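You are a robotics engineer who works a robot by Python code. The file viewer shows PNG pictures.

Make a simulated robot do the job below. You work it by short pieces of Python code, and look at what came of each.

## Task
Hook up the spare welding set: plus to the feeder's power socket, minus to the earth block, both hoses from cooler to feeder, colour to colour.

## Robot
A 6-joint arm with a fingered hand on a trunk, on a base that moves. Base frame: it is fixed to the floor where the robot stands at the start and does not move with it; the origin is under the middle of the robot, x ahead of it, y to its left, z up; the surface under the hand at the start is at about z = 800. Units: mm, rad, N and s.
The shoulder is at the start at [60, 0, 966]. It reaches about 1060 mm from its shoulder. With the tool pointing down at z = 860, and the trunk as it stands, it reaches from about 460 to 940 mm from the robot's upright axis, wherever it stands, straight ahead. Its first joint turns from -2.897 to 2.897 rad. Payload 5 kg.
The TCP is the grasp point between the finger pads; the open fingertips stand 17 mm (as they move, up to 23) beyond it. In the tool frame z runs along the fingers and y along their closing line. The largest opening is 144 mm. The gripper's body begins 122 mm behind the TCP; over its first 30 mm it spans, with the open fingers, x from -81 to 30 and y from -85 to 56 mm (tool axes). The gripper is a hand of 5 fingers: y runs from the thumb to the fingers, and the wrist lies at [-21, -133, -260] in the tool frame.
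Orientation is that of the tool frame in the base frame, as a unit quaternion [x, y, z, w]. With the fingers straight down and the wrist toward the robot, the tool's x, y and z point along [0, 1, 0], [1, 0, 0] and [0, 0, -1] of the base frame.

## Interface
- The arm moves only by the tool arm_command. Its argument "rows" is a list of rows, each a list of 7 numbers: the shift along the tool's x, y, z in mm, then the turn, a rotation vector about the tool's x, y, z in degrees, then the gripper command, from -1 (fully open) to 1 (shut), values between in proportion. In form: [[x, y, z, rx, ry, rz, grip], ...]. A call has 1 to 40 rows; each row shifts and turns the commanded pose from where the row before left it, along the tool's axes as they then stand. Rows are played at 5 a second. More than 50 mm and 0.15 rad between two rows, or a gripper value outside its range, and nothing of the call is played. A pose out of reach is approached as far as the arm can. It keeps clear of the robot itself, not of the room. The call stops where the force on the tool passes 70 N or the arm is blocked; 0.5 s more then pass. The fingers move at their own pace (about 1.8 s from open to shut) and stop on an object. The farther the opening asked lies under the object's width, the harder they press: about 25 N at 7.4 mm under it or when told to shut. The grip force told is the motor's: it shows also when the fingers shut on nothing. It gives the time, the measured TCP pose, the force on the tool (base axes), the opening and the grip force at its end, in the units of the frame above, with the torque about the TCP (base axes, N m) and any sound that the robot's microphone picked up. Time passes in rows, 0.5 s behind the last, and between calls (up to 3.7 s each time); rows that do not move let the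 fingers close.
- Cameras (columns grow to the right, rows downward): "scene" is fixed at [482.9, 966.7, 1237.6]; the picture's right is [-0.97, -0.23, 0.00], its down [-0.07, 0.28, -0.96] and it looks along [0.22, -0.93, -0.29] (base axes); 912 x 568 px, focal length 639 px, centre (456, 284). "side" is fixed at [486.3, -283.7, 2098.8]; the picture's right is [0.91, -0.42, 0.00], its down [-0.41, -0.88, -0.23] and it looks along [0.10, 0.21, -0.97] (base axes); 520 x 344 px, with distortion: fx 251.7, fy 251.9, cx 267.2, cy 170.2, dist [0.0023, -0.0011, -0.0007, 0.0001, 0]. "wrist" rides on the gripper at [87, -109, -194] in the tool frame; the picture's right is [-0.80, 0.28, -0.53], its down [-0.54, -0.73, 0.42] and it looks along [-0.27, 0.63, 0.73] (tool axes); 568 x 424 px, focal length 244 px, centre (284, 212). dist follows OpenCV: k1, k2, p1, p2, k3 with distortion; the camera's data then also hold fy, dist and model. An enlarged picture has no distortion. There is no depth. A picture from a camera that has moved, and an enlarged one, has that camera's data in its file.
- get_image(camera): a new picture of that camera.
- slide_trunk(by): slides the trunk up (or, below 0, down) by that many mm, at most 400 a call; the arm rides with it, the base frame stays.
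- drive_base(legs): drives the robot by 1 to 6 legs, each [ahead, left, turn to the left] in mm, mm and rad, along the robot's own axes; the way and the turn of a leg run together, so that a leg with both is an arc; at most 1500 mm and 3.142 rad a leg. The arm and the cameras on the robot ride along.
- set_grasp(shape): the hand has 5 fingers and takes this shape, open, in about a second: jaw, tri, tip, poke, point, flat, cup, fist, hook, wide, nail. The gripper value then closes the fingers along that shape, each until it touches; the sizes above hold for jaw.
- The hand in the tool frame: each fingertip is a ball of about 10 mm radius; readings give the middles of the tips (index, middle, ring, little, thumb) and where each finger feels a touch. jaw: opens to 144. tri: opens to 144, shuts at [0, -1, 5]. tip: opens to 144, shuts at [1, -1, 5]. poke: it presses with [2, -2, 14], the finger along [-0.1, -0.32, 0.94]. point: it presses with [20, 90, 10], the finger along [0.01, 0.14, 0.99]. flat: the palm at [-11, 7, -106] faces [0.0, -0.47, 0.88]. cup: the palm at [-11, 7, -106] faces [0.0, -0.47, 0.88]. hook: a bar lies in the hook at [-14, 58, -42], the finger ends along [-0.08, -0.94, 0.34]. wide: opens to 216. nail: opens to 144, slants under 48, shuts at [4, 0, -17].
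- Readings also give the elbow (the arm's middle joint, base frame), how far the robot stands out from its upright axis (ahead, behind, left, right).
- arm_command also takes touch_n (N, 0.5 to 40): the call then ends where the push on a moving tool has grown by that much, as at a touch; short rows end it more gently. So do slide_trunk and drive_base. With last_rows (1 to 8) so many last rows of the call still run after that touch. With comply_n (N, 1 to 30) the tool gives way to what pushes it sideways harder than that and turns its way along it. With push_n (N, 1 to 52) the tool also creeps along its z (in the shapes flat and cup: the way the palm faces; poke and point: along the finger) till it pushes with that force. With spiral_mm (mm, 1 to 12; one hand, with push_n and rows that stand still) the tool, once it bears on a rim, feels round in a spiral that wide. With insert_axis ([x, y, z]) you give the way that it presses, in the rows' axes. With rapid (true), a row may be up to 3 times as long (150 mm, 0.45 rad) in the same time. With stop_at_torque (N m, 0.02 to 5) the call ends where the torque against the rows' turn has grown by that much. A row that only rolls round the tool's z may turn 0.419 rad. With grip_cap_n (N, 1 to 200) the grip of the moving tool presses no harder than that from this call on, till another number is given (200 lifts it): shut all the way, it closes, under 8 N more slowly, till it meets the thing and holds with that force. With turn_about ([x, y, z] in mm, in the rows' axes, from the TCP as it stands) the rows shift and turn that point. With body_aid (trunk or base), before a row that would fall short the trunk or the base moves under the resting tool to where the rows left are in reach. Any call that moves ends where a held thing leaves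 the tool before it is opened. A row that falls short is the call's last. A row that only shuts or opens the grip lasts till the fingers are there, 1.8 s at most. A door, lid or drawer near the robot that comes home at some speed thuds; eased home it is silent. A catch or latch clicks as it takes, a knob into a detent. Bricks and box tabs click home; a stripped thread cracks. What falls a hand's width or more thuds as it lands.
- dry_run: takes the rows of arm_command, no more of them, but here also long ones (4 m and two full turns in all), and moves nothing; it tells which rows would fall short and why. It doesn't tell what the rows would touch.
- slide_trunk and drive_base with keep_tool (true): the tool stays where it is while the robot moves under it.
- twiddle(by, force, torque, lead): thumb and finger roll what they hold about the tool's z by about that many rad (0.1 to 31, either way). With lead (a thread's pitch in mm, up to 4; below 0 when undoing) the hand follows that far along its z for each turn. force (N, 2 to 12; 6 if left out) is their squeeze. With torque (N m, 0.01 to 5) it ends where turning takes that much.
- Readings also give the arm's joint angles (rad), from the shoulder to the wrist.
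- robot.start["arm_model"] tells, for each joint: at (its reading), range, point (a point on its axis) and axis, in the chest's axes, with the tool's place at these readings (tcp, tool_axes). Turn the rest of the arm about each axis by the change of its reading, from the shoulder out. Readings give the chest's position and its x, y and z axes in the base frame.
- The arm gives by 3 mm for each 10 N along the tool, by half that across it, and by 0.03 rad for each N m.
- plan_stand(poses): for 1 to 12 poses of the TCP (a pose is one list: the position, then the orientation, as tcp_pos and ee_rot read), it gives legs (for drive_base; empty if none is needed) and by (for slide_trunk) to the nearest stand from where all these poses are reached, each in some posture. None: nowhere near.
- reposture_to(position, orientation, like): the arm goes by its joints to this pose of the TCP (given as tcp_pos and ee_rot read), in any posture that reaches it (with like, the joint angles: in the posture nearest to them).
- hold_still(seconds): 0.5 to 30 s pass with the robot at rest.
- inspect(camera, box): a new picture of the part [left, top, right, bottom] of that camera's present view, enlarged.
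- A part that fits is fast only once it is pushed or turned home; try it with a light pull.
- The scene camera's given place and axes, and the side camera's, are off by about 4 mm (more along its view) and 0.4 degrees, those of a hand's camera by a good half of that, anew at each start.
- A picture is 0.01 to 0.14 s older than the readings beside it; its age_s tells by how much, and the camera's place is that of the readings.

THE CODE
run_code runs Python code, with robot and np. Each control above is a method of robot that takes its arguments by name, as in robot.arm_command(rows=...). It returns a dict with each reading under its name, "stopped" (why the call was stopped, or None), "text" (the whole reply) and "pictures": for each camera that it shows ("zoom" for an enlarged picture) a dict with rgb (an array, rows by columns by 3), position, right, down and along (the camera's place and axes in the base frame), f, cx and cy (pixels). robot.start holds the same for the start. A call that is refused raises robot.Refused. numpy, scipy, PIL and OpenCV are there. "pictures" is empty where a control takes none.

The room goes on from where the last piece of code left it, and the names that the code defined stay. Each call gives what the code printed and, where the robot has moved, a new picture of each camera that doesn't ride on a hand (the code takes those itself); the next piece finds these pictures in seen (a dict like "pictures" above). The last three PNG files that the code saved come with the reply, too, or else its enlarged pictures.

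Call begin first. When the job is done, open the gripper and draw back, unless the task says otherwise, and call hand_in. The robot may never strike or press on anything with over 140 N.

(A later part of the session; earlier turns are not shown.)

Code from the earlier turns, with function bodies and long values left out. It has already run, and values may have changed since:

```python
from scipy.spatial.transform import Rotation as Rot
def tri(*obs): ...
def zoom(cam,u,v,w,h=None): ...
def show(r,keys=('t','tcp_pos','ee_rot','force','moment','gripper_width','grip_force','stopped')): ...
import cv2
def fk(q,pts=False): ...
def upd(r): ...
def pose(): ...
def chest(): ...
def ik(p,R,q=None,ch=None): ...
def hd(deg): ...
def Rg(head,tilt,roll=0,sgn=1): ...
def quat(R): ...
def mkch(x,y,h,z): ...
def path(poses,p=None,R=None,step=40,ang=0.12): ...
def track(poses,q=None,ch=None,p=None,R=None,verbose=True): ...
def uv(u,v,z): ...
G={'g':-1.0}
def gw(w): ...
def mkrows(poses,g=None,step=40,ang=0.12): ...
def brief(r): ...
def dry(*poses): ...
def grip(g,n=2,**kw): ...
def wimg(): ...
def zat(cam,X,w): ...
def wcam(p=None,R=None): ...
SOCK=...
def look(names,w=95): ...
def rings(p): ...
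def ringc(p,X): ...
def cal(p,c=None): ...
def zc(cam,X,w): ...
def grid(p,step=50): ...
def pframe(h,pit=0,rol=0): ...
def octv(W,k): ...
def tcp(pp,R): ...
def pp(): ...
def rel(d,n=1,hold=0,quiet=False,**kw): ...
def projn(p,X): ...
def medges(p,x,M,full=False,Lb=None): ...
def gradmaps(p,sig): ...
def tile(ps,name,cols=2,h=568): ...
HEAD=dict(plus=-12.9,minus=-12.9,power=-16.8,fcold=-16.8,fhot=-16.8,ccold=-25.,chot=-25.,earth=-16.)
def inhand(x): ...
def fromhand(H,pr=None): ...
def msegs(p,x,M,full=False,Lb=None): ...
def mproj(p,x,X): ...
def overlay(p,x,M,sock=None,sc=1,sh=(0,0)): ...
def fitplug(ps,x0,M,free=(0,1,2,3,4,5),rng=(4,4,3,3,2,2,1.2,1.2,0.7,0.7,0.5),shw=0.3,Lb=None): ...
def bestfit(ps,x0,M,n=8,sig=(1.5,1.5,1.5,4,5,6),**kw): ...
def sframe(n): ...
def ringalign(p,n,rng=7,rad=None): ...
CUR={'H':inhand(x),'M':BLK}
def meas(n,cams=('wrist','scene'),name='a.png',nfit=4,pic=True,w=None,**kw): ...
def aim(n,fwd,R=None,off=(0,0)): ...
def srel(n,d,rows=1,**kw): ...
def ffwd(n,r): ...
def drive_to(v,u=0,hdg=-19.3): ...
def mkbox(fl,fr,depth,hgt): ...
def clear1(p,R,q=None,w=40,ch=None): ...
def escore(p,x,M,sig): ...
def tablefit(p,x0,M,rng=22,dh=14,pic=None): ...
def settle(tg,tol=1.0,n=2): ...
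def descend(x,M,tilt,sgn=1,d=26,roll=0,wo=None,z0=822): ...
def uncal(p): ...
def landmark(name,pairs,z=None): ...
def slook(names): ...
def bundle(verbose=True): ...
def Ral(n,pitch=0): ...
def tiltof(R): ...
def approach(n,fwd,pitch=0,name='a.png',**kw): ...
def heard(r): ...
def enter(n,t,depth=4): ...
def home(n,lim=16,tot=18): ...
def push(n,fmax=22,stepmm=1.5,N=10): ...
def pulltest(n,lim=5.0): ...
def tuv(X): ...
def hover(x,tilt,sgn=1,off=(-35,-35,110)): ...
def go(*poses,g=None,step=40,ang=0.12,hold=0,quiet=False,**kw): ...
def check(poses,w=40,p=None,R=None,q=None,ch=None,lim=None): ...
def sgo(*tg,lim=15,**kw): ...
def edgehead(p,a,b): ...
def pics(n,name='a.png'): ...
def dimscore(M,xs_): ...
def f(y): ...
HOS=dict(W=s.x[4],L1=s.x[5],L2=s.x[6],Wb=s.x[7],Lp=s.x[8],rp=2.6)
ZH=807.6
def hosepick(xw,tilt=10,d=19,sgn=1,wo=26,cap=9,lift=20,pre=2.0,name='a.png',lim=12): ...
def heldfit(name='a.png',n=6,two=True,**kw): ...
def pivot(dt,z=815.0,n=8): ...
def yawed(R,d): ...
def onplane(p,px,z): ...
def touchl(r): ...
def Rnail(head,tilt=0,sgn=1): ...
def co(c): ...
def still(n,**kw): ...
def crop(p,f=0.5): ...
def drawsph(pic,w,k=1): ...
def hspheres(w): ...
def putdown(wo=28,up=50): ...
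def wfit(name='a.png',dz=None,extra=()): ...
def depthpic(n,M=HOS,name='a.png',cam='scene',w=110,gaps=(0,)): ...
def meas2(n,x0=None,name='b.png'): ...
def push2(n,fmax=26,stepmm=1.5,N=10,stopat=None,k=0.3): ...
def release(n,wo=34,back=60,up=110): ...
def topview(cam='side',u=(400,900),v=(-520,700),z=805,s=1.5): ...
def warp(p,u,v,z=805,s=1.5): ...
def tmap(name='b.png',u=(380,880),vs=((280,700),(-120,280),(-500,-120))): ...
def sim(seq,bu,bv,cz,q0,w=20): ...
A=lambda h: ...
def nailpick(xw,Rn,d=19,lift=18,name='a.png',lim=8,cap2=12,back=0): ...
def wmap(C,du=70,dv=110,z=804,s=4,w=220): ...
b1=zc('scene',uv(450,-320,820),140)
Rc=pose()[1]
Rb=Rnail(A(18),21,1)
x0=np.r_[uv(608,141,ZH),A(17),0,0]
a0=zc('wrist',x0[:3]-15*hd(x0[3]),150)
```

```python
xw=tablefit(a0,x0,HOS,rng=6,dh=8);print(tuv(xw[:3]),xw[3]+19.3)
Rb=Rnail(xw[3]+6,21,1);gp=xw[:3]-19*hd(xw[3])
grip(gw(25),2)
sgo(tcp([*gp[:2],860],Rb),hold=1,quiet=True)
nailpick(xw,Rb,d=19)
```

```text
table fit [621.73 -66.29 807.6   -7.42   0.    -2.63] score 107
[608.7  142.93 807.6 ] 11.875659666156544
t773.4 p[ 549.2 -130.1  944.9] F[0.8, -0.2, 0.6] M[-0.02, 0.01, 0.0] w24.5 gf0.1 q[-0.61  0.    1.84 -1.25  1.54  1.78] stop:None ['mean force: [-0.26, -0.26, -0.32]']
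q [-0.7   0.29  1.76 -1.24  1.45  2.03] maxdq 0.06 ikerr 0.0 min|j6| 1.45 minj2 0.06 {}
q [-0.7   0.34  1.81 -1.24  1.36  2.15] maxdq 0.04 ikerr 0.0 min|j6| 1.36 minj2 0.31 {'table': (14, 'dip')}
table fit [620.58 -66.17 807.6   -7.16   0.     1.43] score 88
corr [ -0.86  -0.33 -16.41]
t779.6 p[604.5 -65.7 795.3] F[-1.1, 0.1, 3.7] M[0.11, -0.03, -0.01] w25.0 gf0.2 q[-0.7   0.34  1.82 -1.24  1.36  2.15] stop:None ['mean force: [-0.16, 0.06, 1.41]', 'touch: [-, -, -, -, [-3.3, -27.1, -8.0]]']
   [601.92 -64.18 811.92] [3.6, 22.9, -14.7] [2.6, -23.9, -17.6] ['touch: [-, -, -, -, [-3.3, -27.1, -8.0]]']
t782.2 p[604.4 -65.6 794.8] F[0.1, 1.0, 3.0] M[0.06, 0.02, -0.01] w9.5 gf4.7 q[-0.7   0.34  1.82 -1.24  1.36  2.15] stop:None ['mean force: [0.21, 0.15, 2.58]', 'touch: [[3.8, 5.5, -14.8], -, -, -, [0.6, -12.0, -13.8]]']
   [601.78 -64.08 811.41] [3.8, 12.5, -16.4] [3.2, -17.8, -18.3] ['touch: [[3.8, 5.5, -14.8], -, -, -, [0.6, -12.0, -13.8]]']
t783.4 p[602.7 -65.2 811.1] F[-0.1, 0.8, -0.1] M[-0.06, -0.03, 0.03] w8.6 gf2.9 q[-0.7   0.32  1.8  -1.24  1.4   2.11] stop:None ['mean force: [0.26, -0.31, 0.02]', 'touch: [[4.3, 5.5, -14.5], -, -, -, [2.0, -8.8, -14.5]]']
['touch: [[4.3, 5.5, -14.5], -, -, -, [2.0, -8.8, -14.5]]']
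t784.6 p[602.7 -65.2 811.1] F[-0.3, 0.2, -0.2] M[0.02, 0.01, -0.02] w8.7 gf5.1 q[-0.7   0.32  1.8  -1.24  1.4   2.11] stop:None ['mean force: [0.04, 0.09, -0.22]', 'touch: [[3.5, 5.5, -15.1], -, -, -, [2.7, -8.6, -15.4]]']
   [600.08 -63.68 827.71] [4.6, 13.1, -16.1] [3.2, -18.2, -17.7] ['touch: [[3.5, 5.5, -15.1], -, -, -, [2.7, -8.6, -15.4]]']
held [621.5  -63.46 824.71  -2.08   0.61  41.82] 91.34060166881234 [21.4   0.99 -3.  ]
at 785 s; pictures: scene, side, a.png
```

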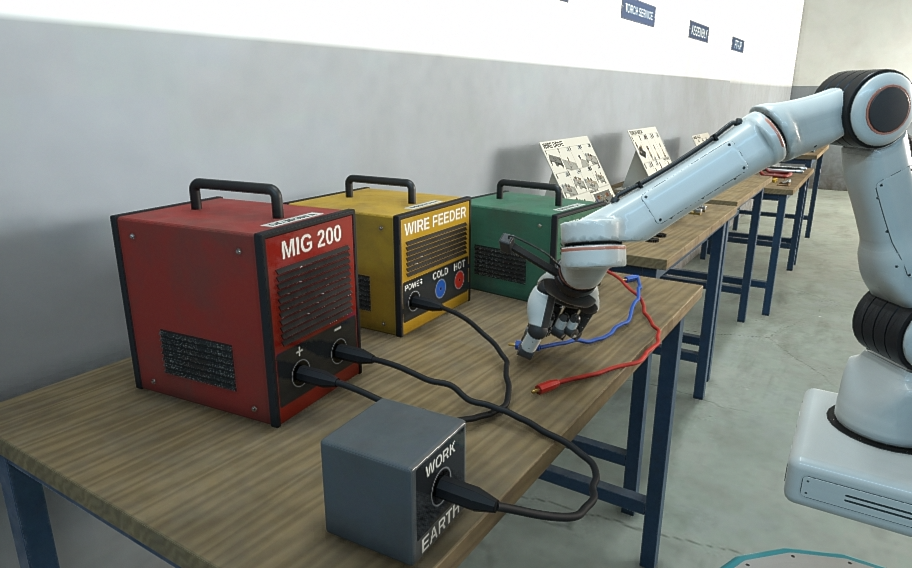

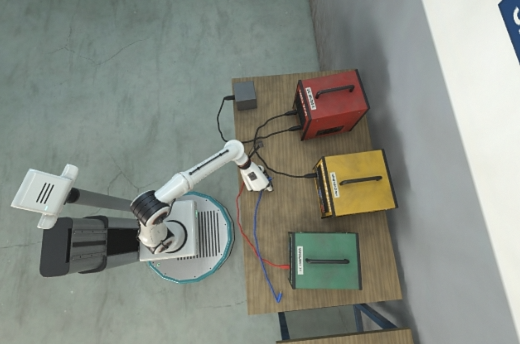

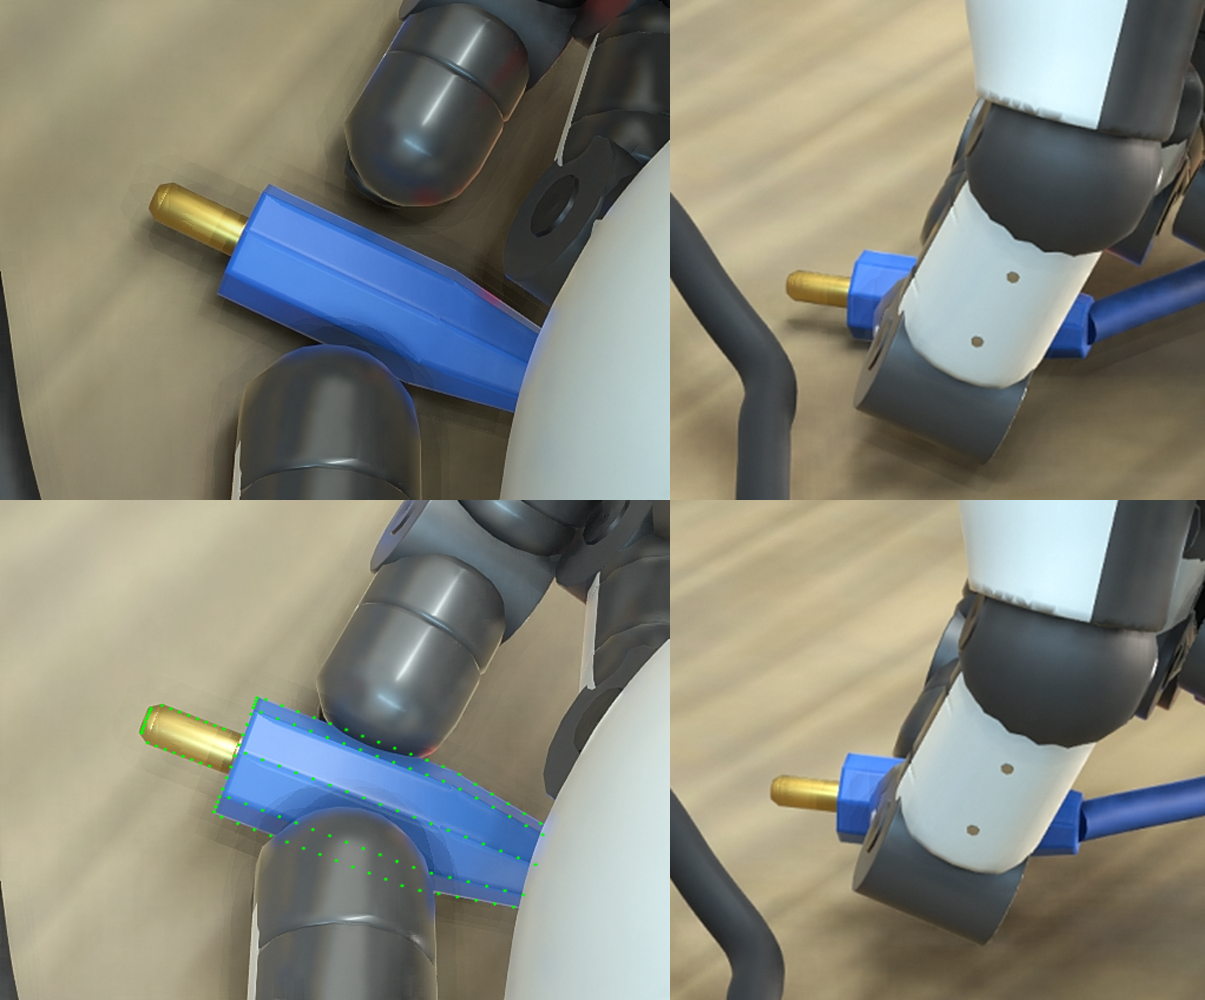

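```python
n='fcold';Rc=pose()[1]
r=sgo(tcp(uv(595,135,882),Rc),tcp(uv(680,112,885),yawed(Rc,-6)),tcp(uv(735,60,878),yawed(Rc,-14)),step=5,ang=0.035,hold=2,lim=10,touch_n=4)
x=wfit(extra=[zc('scene',uv(620,-100,830),420)]);tmap()
```

```text
q [-0.47  0.61  1.23 -1.27  1.64  1.82] maxdq 0.11 ikerr 0.0 min|j6| 1.44 minj2 0.27 {'table': (58, 'dip')}
t795.0 p[ 716.7 -188.4  862.2] F[0.5, 0.0, -0.2] M[0.01, -0.02, -0.02] w8.7 gf5.1 q[-0.47  0.61  1.23 -1.27  1.64  1.81] stop:None ['mean force: [0.22, -0.08, -0.28]', 'touch: [[4.2, 5.4, -16.0], -, -, -, [3.1, -8.9, -14.9]]']
held [ 734.84 -190.04  875.69  -17.7     2.61   43.73] score 106 [20.22  2.65 -4.06] tilt 20.8 w 8.7 gf 5.1
at 795 s; pictures: scene, side, a.png, b.png
```

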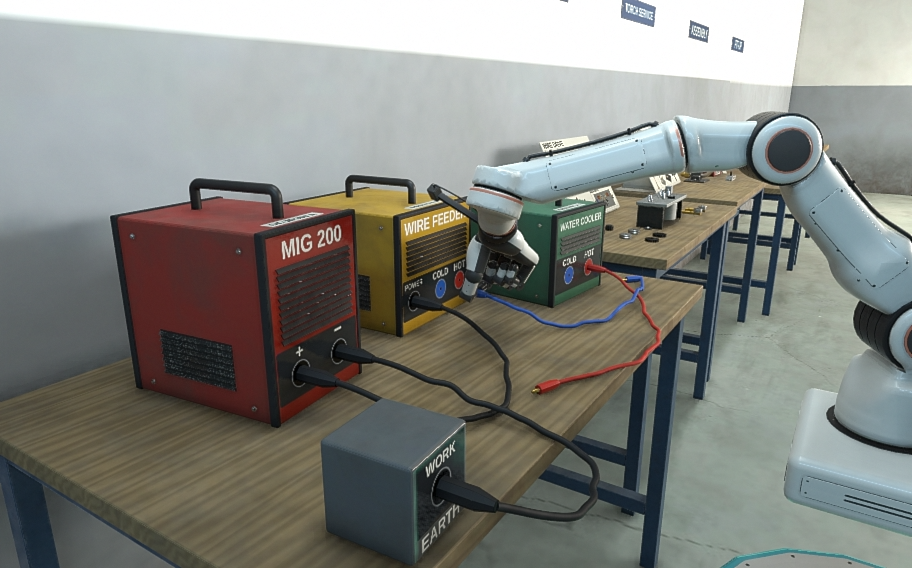

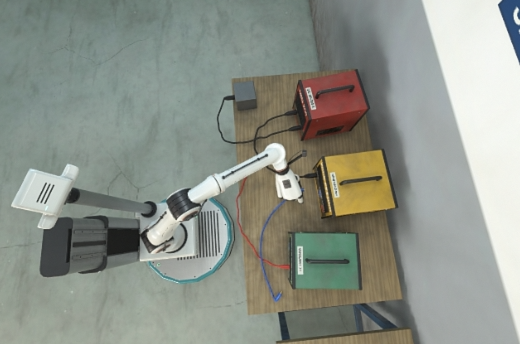

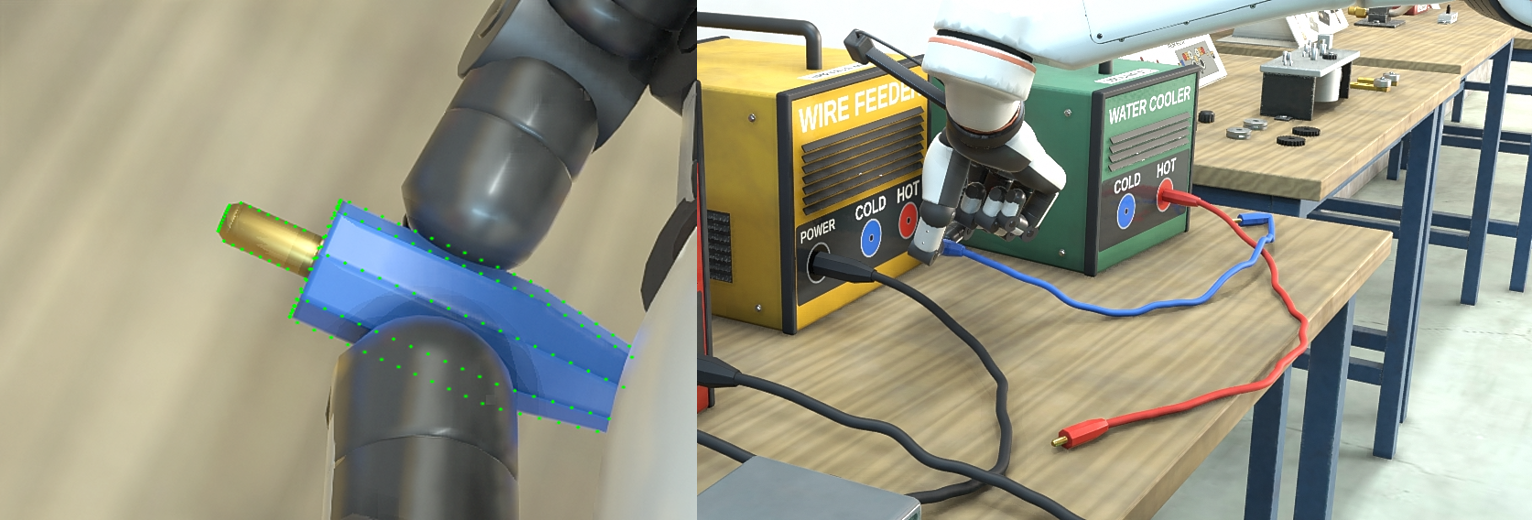

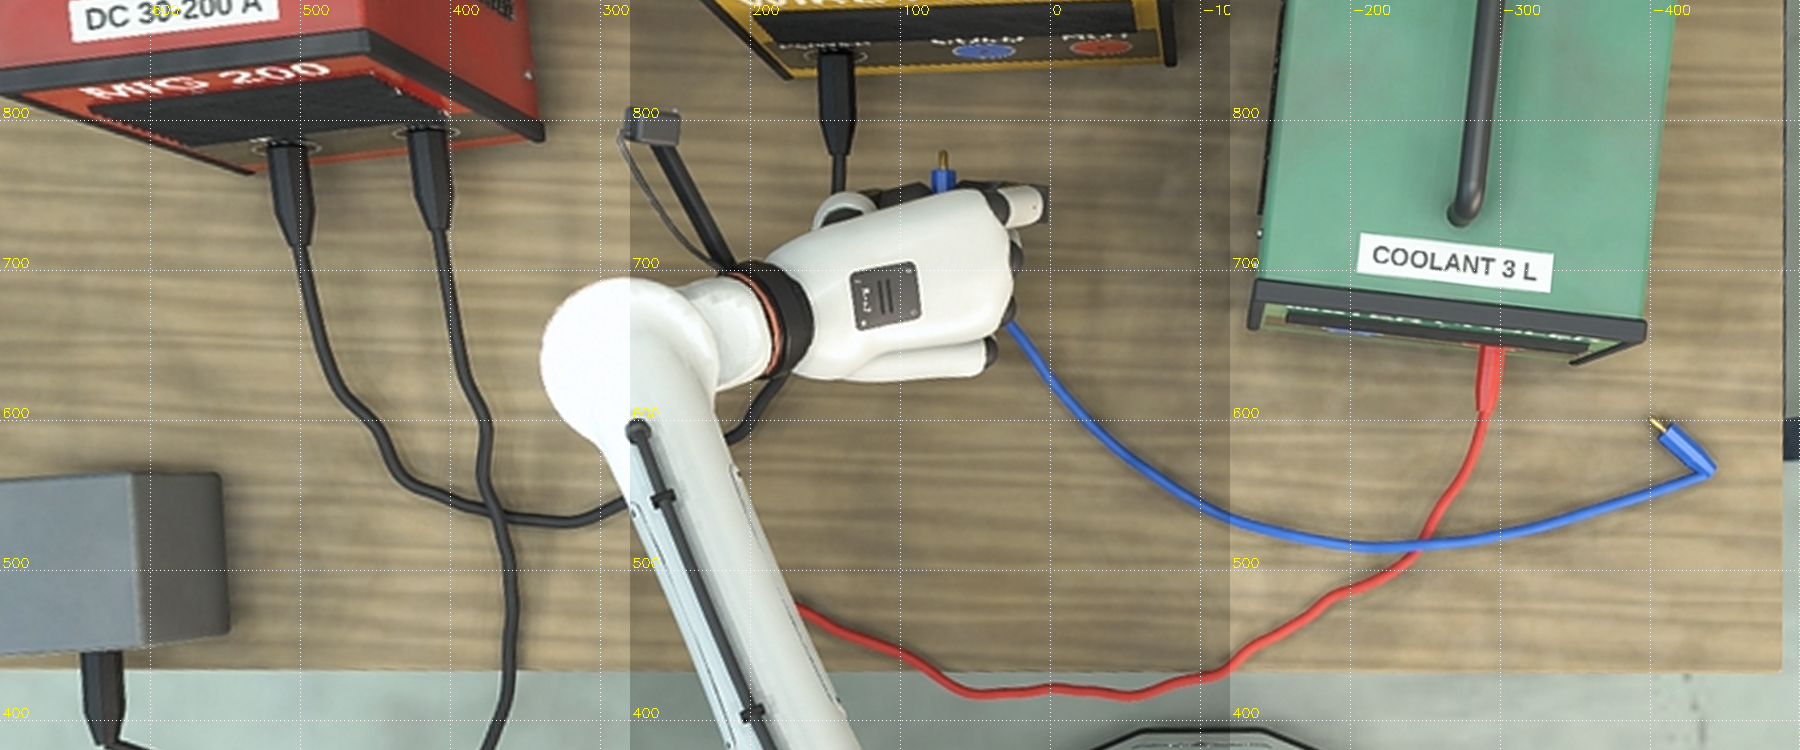

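```python
tg=aim(n,-28,Ral(n,2))
check([tg,aim(n,7,tg[1])],15)
r=sgo(tg,step=4,ang=0.03,hold=2,lim=5)
x,t=meas(n)
```

```text
q [-0.38  0.83  0.91 -1.27  1.67  1.65] maxdq 0.11 ikerr 0.0 min|j6| 1.60 minj2 0.65 {'feed': (7, 'cam')}
q [-0.4   0.7   1.12 -1.25  1.6   1.75] maxdq 0.06 ikerr 0.0 min|j6| 1.60 minj2 0.65 {'feed': (31, 'cam')}
t798.1 p[ 743.9 -226.6  843. ] F[-0.5, -0.3, -1.5] M[-0.01, -0.01, -0.01] w8.7 gf5.5 q[-0.4   0.7   1.14 -1.26  1.6   1.77] stop:None ['mean force: [-0.05, -0.28, -0.16]', 'touch: [[4.7, 5.5, -15.2], -, -, -, [3.0, -9.1, -14.9]]']
tip(fwd,left,up) [-28.47  -1.59  -1.8 ] dyaw 0.1 pitch 2.3 roll 42.8 | pinch [-59.95  -2.45   1.19] | sh [-0.19  0.1 ] score 141 rings [array([ 0.8,  0.7, 19. , 20.1]), array([-0.2, -0. , 19. , 66.6])]
at 798 s; pictures: scene, side, a.png
```

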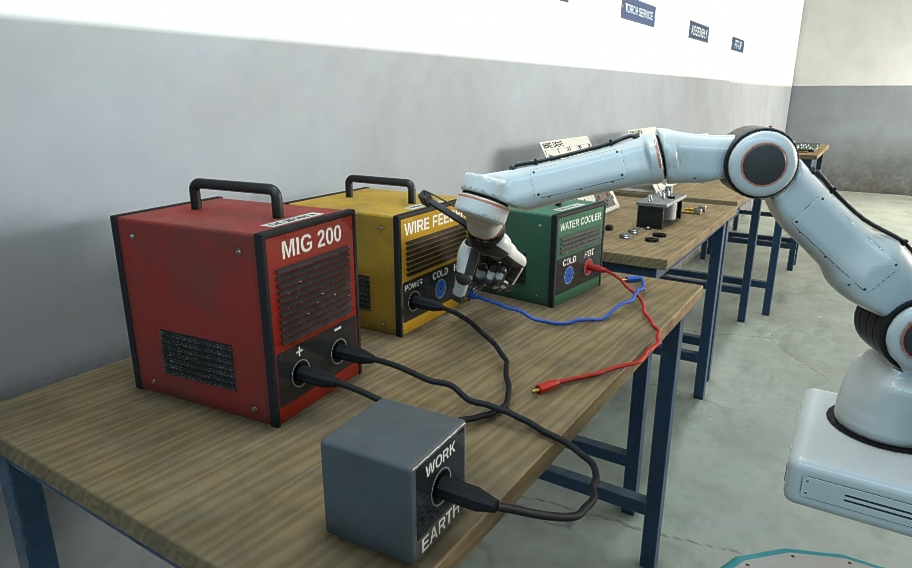

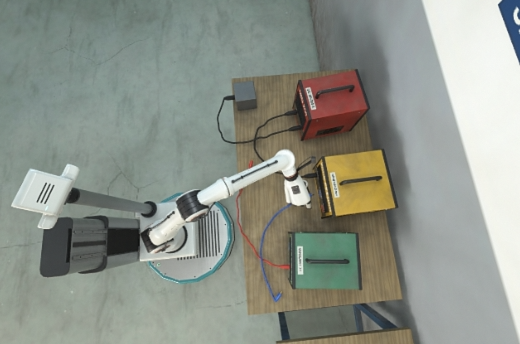

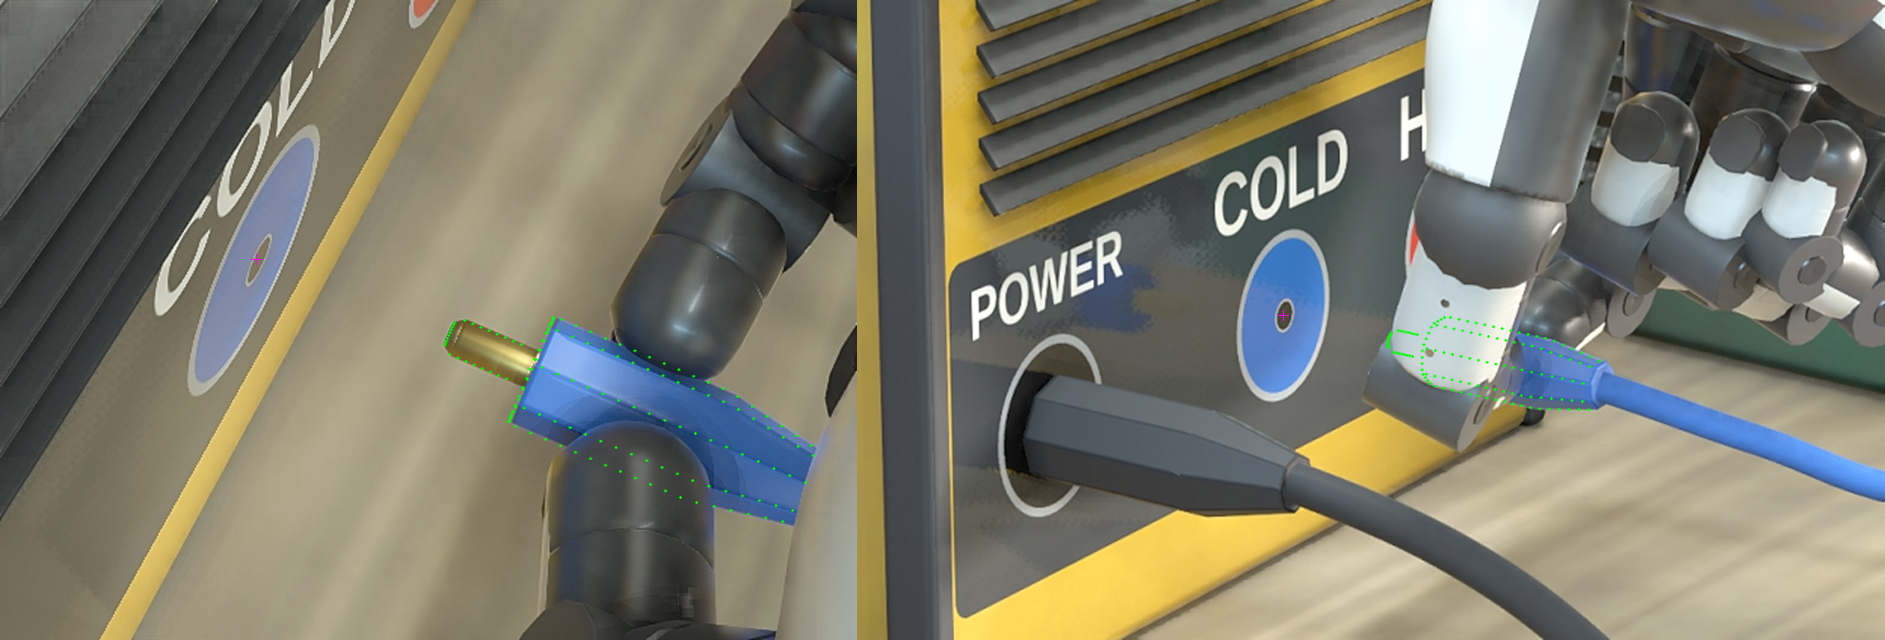

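```python
srel(n,[-t[0]-16,-t[1],-t[2]],4,hold=2)
x,t=meas(n,name='b.png')
assert np.abs(t[1:]).max()<1.6
srel(n,[-t[0]-3.5,-t[1],-t[2]],4,hold=1)
r=srel(n,[10,0,0],10,touch_n=3)
print(touchl(r));pics(n,'c.png');depthpic(n)
```

```text
t799.6 pinch [-47.78   0.42   3.71] F(sock) [-0.52  0.99  0.6 ] w8.8 gf5.4 tips [4.6, 13.1, -16.1] [2.2, -18.1, -17.2] ['mean force: [0.02, 0.14, 0.04]']
tip(fwd,left,up) [-16.79   4.6    2.06] dyaw 6.5 pitch 5.4 roll 42.2 | pinch [-47.78   0.42   3.71] | sh [-0.41  0.12] score 106 rings [array([-0.1, -1.4, 19. , 19. ]), array([-0.1, -0.1, 19. , 65.8])]
Traceback (most recent call last):
  File "code144", line 3, in <module>
    assert np.abs(t[1:]).max()<1.6
           ^^^^^^^^^^^^^^^^^^^^^^^
AssertionError
at 800 s; pictures: scene, side, b.png
```

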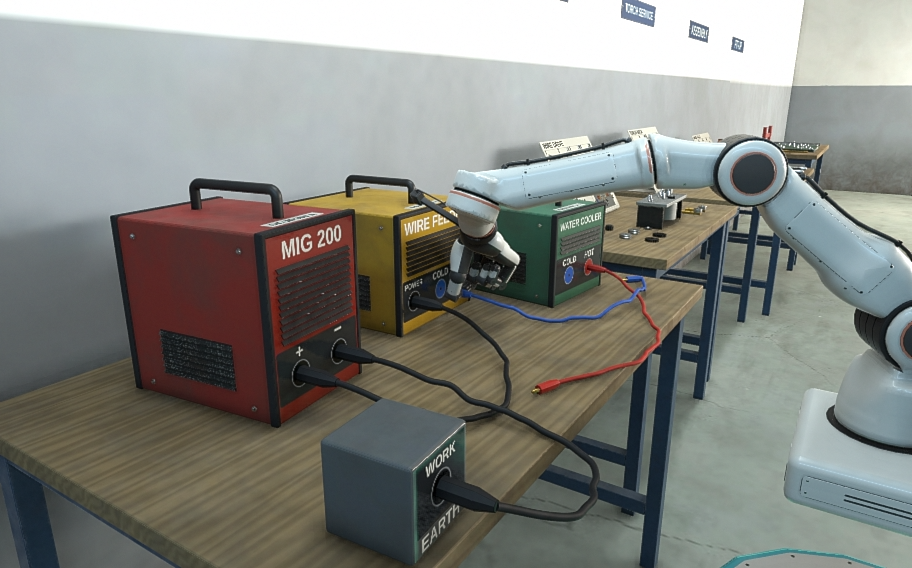

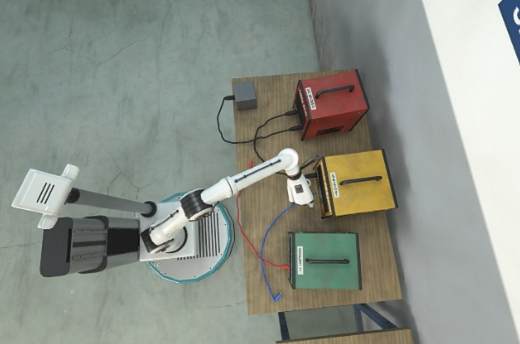

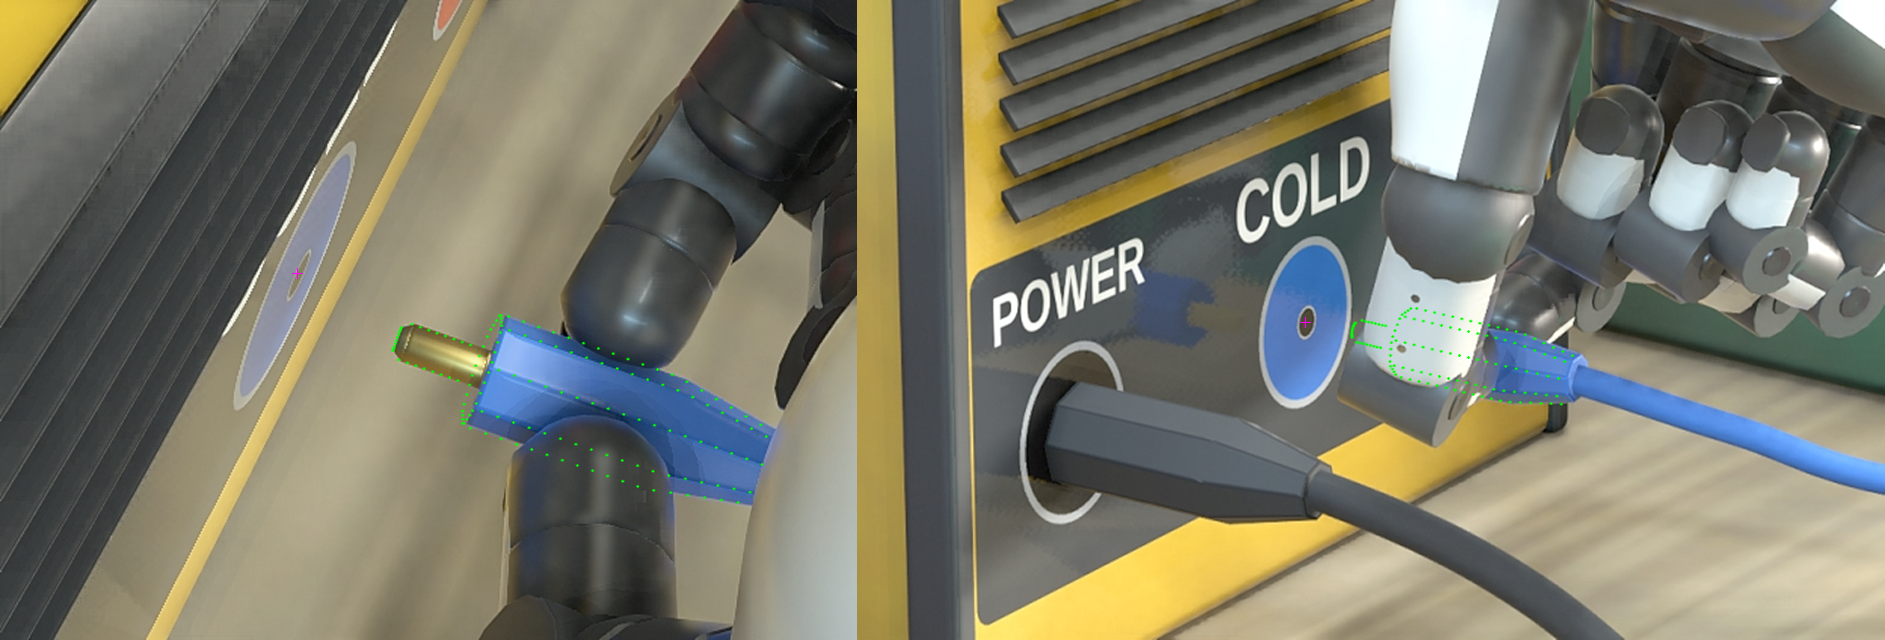

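```python
x,t=meas(n,cams=('wrist','scene','side'),nfit=6,pic=False)
ps=CUR['ps']
def cropat(p,X,half,k,x=None):
    im=overlay(p,x,HOS,SOCK[n],k) if x is not None else cv2.resize(p['rgb'],None,fx=k,fy=k,interpolation=cv2.INTER_CUBIC)
    q=projn(p,np.array(X)[None])[0]*k;h=int(half);return np.ascontiguousarray(im[max(0,int(q[1])-h):int(q[1])+h,max(0,int(q[0])-h):int(q[0])+h])
C=SOCK[n]-25*hd(HEAD[n])
tile([cropat(ps[0],C,300,1.5,x),cropat(ps[1],C,300,2,x),cropat(ps[2],C,300,5,x),cropat(ps[0],C,300,1.5),cropat(ps[1],C,300,2),cropat(ps[2],C,300,5)],'a.png',cols=3,h=600)
```

```text
tip(fwd,left,up) [-17.01   2.56  -1.44] dyaw 3.8 pitch 0.5 roll 41.3 | pinch [-47.78   0.42   3.71] | sh [-0.34  0.1  -0.35  0.01] score 203 rings [array([-0.1, -1.3, 19. , 19.8]), array([-0.1, -0. , 19. , 65.9])]
at 800 s; pictures: a.png
```

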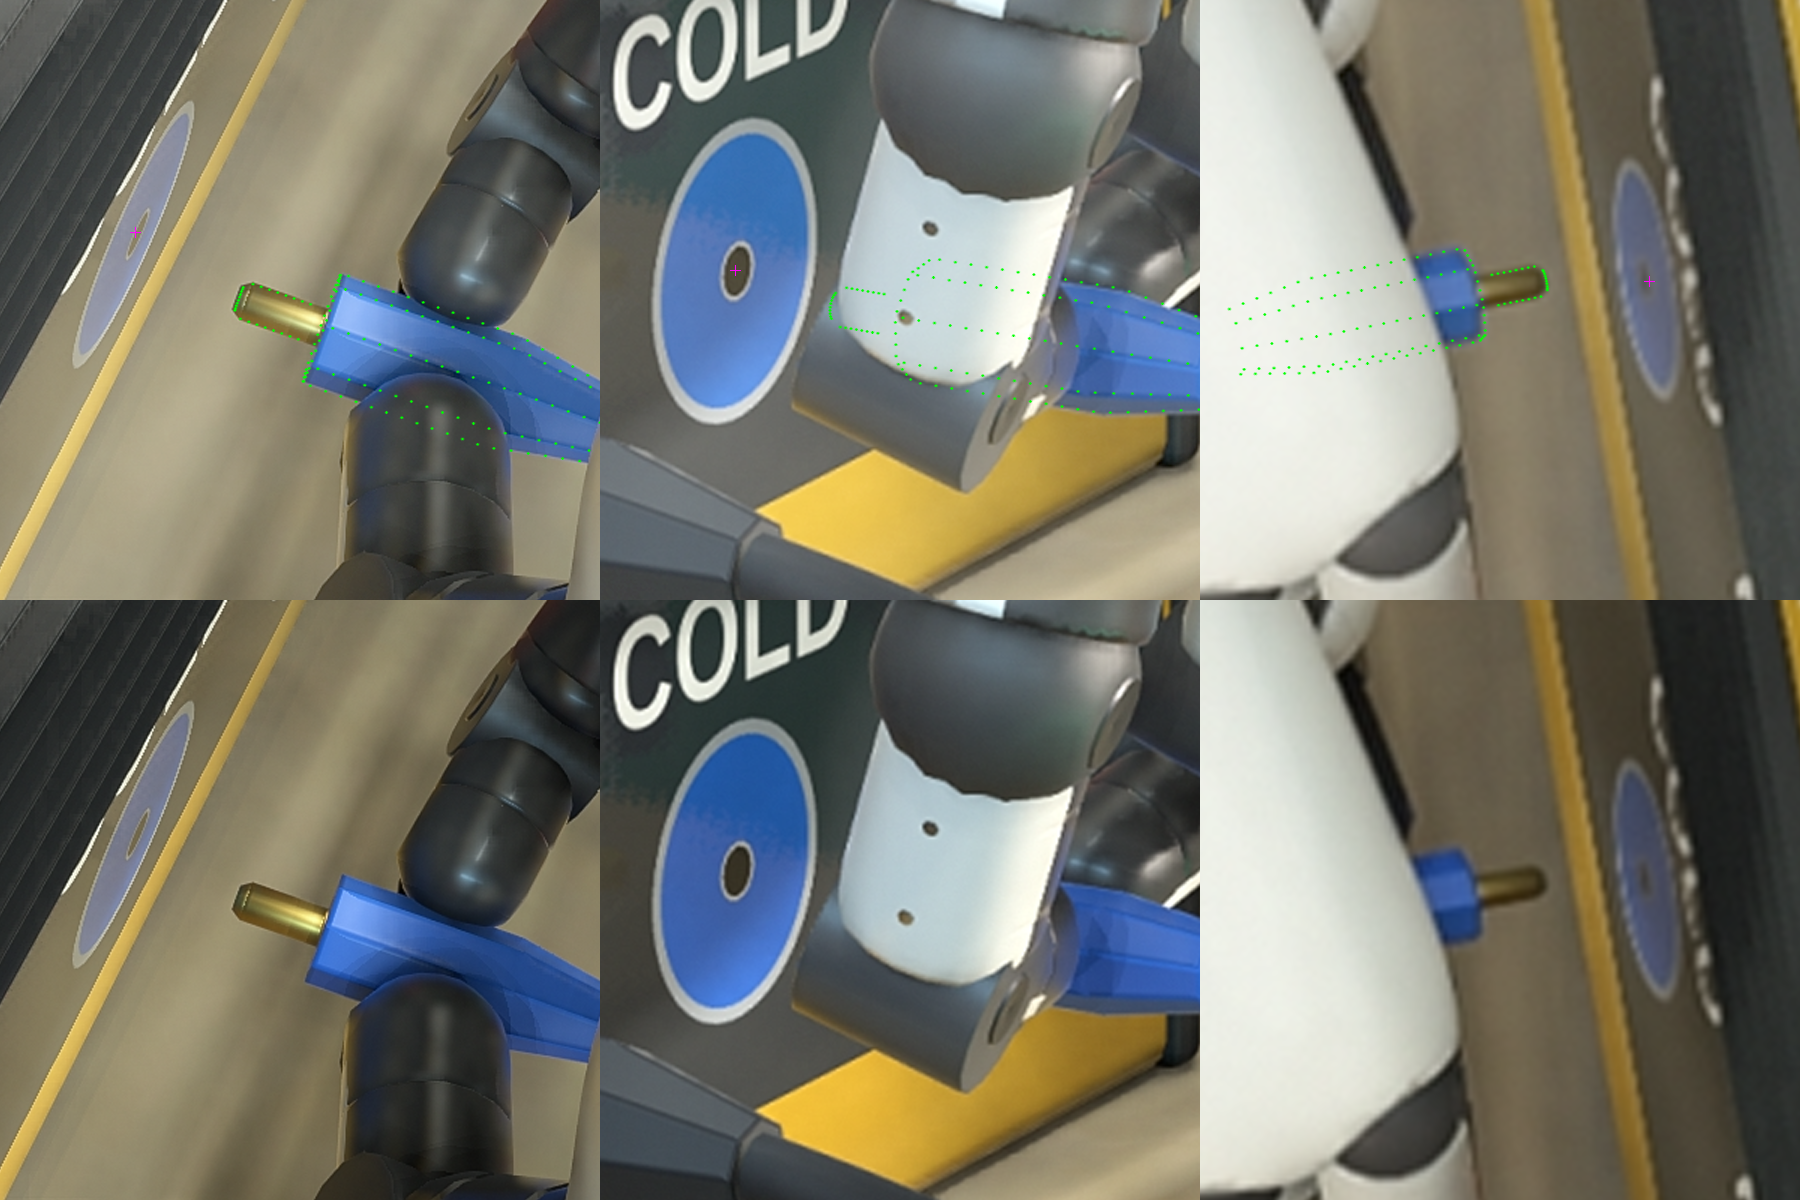

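```python
def correct(n,fwd,pitch=None,rows=4):
    """relative turn about the pin's tip and shift, from the last measurement"""
    x,t=CUR['x'],CUR['t'];p,R=pose();F=sframe(n)
    D=pframe(HEAD[n],x[4] if pitch is None else pitch)@pframe(x[3],x[4]).T
    rv=np.degrees(R.T@Rot.from_matrix(D).as_rotvec())
    H=CUR['H'];tl=H[0]+H[1][:,0]*CUR['M']['Lp'];d=R.T@(F@np.array([fwd-t[0],-t[1],-t[2]]))
    r=upd(robot.arm_command(rows=[[*map(float,d/rows),*map(float,rv/rows),G['g']]]*rows+[[0,0,0,0,0,0,G['g']]]*2,turn_about=[float(v) for v in tl]));brief(r)
def meas3(n,name='a.png'):
    x,t=meas(n,cams=('wrist','scene','side'),nfit=6,pic=False);ps=CUR['ps'];C=SOCK[n]-25*hd(HEAD[n])
    tile([cropat(ps[0],C,300,1.5,x),cropat(ps[1],C,300,1.6,x),cropat(ps[2],C,300,5,x)],name,cols=3,h=600);return x,t
correct(n,-15);x,t=meas3(n)
```

```text
t800.9 p[ 758.1 -229.6  846.6] F[0.1, -0.1, 0.7] M[0.02, 0.02, 0.01] w8.9 gf5.4 q[-0.4   0.79  0.97 -1.29  1.72  1.71] stop:None ['mean force: [-0.32, 0.24, -0.28]', 'touch: [[4.2, 5.7, -14.6], -, -, -, [2.3, -9.1, -14.5]]']
tip(fwd,left,up) [-14.57  -1.17   0.22] dyaw -1.4 pitch 2.3 roll 41.9 | pinch [-45.29  -0.88   4.81] | sh [-0.01  0.01 -0.03  0.04] score 208 rings [array([ 0.4,  0.2, 19. , 22.6]), array([-0.3, -0. , 19. , 50.3])]
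at 801 s; pictures: scene, side, a.png
```

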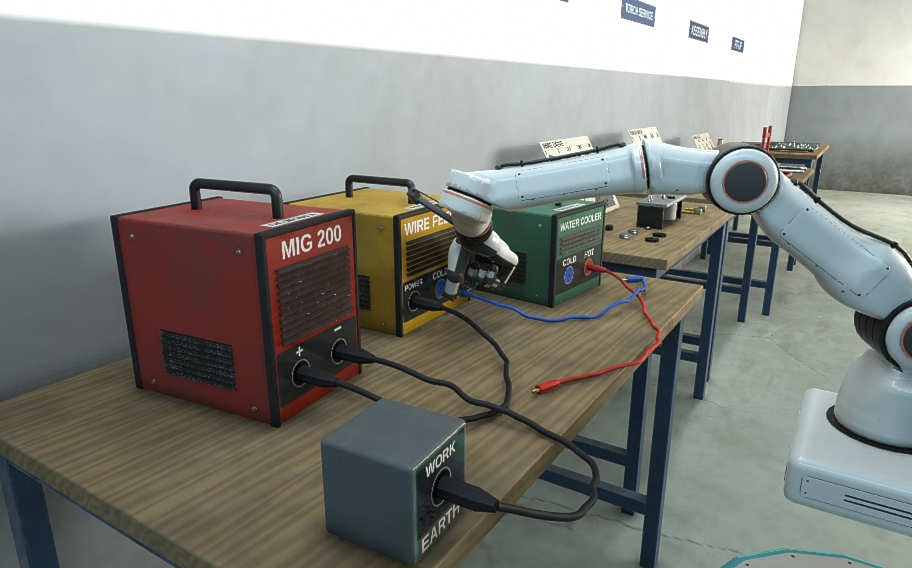

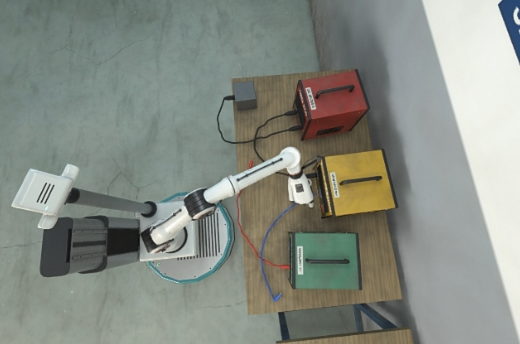

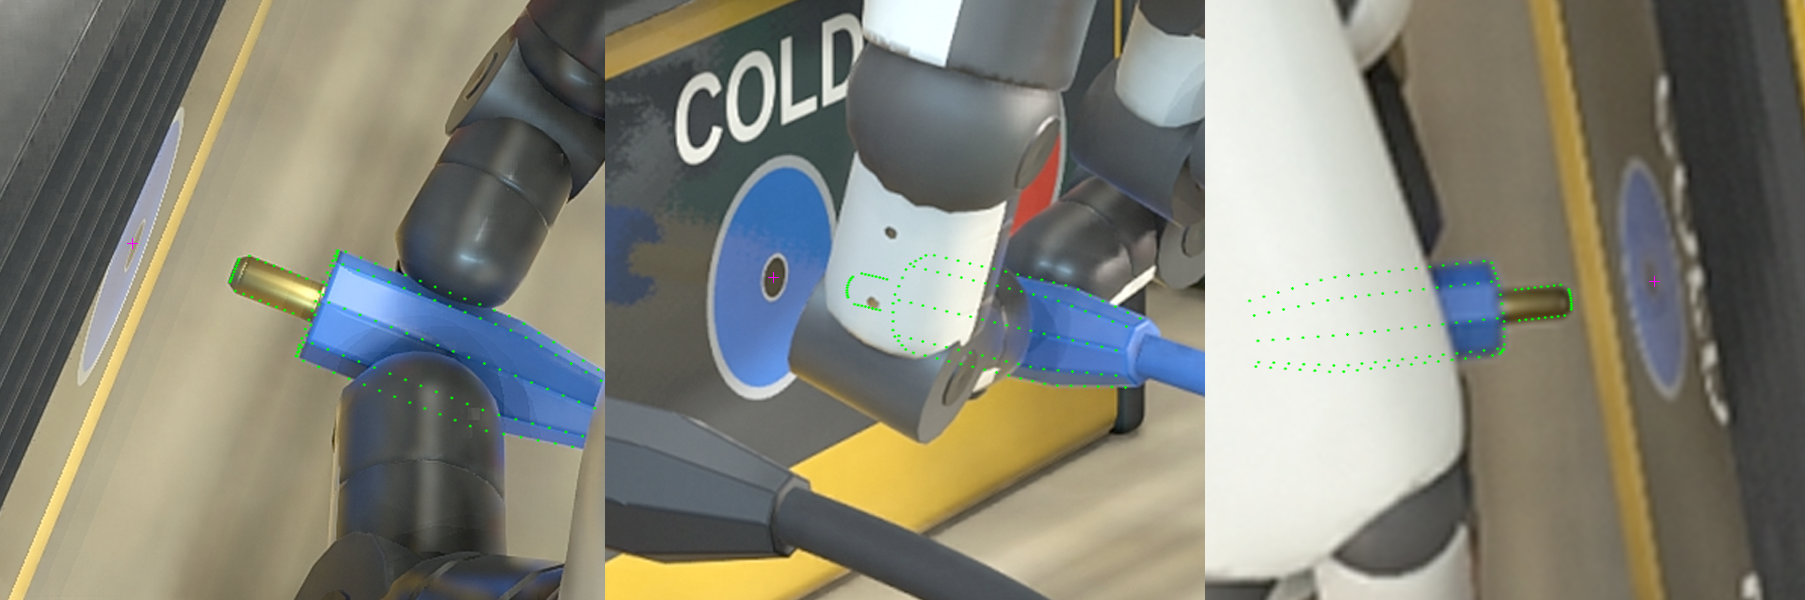

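```python
srel(n,[-t[0]-3.5,-t[1]*0.8,-t[2]],4,hold=1)
r=srel(n,[10,0,0],10,touch_n=3)
print(touchl(r))
def look3(n,name='a.png'):
    C=SOCK[n]-25*hd(HEAD[n]);ps=[zc('wrist',C,110),zc('scene',C,110),zc('side',C,87)]
    tile([cropat(ps[0],C,300,1.3),cropat(ps[1],C,300,1.7),cropat(ps[2],C,300,5)],name,cols=3,h=600)
look3(n,'b.png');depthpic(n)
```

```text
t802.1 pinch [-34.96  -1.08   4.51] F(sock) [-0.47  0.17 -0.2 ] w8.9 gf5.1 tips [4.6, 13.1, -16.1] [2.2, -18.1, -17.2] []
t804.7 pinch [-28.81  -0.36   5.5 ] F(sock) [-2.28 -0.09  0.5 ] w6.7 gf10.6 tips [5.2, 12.4, -15.1] [3.1, -16.7, -18.2] ["stopped in row 10: the force on the tool changed by as much as was asked; the commanded pose now lies on the row's line, as far along as the tool got"]
['touch: [[0.6, 4.4, -9.8], -, -, -, [-0.2, -8.1, -9.5]]']
(np.float64(-0.28141233217225237), np.float64(0.41114294499462045), 19.0, np.float64(11.491742134094238))
at 805 s; pictures: scene, side, b.png, a.png
```

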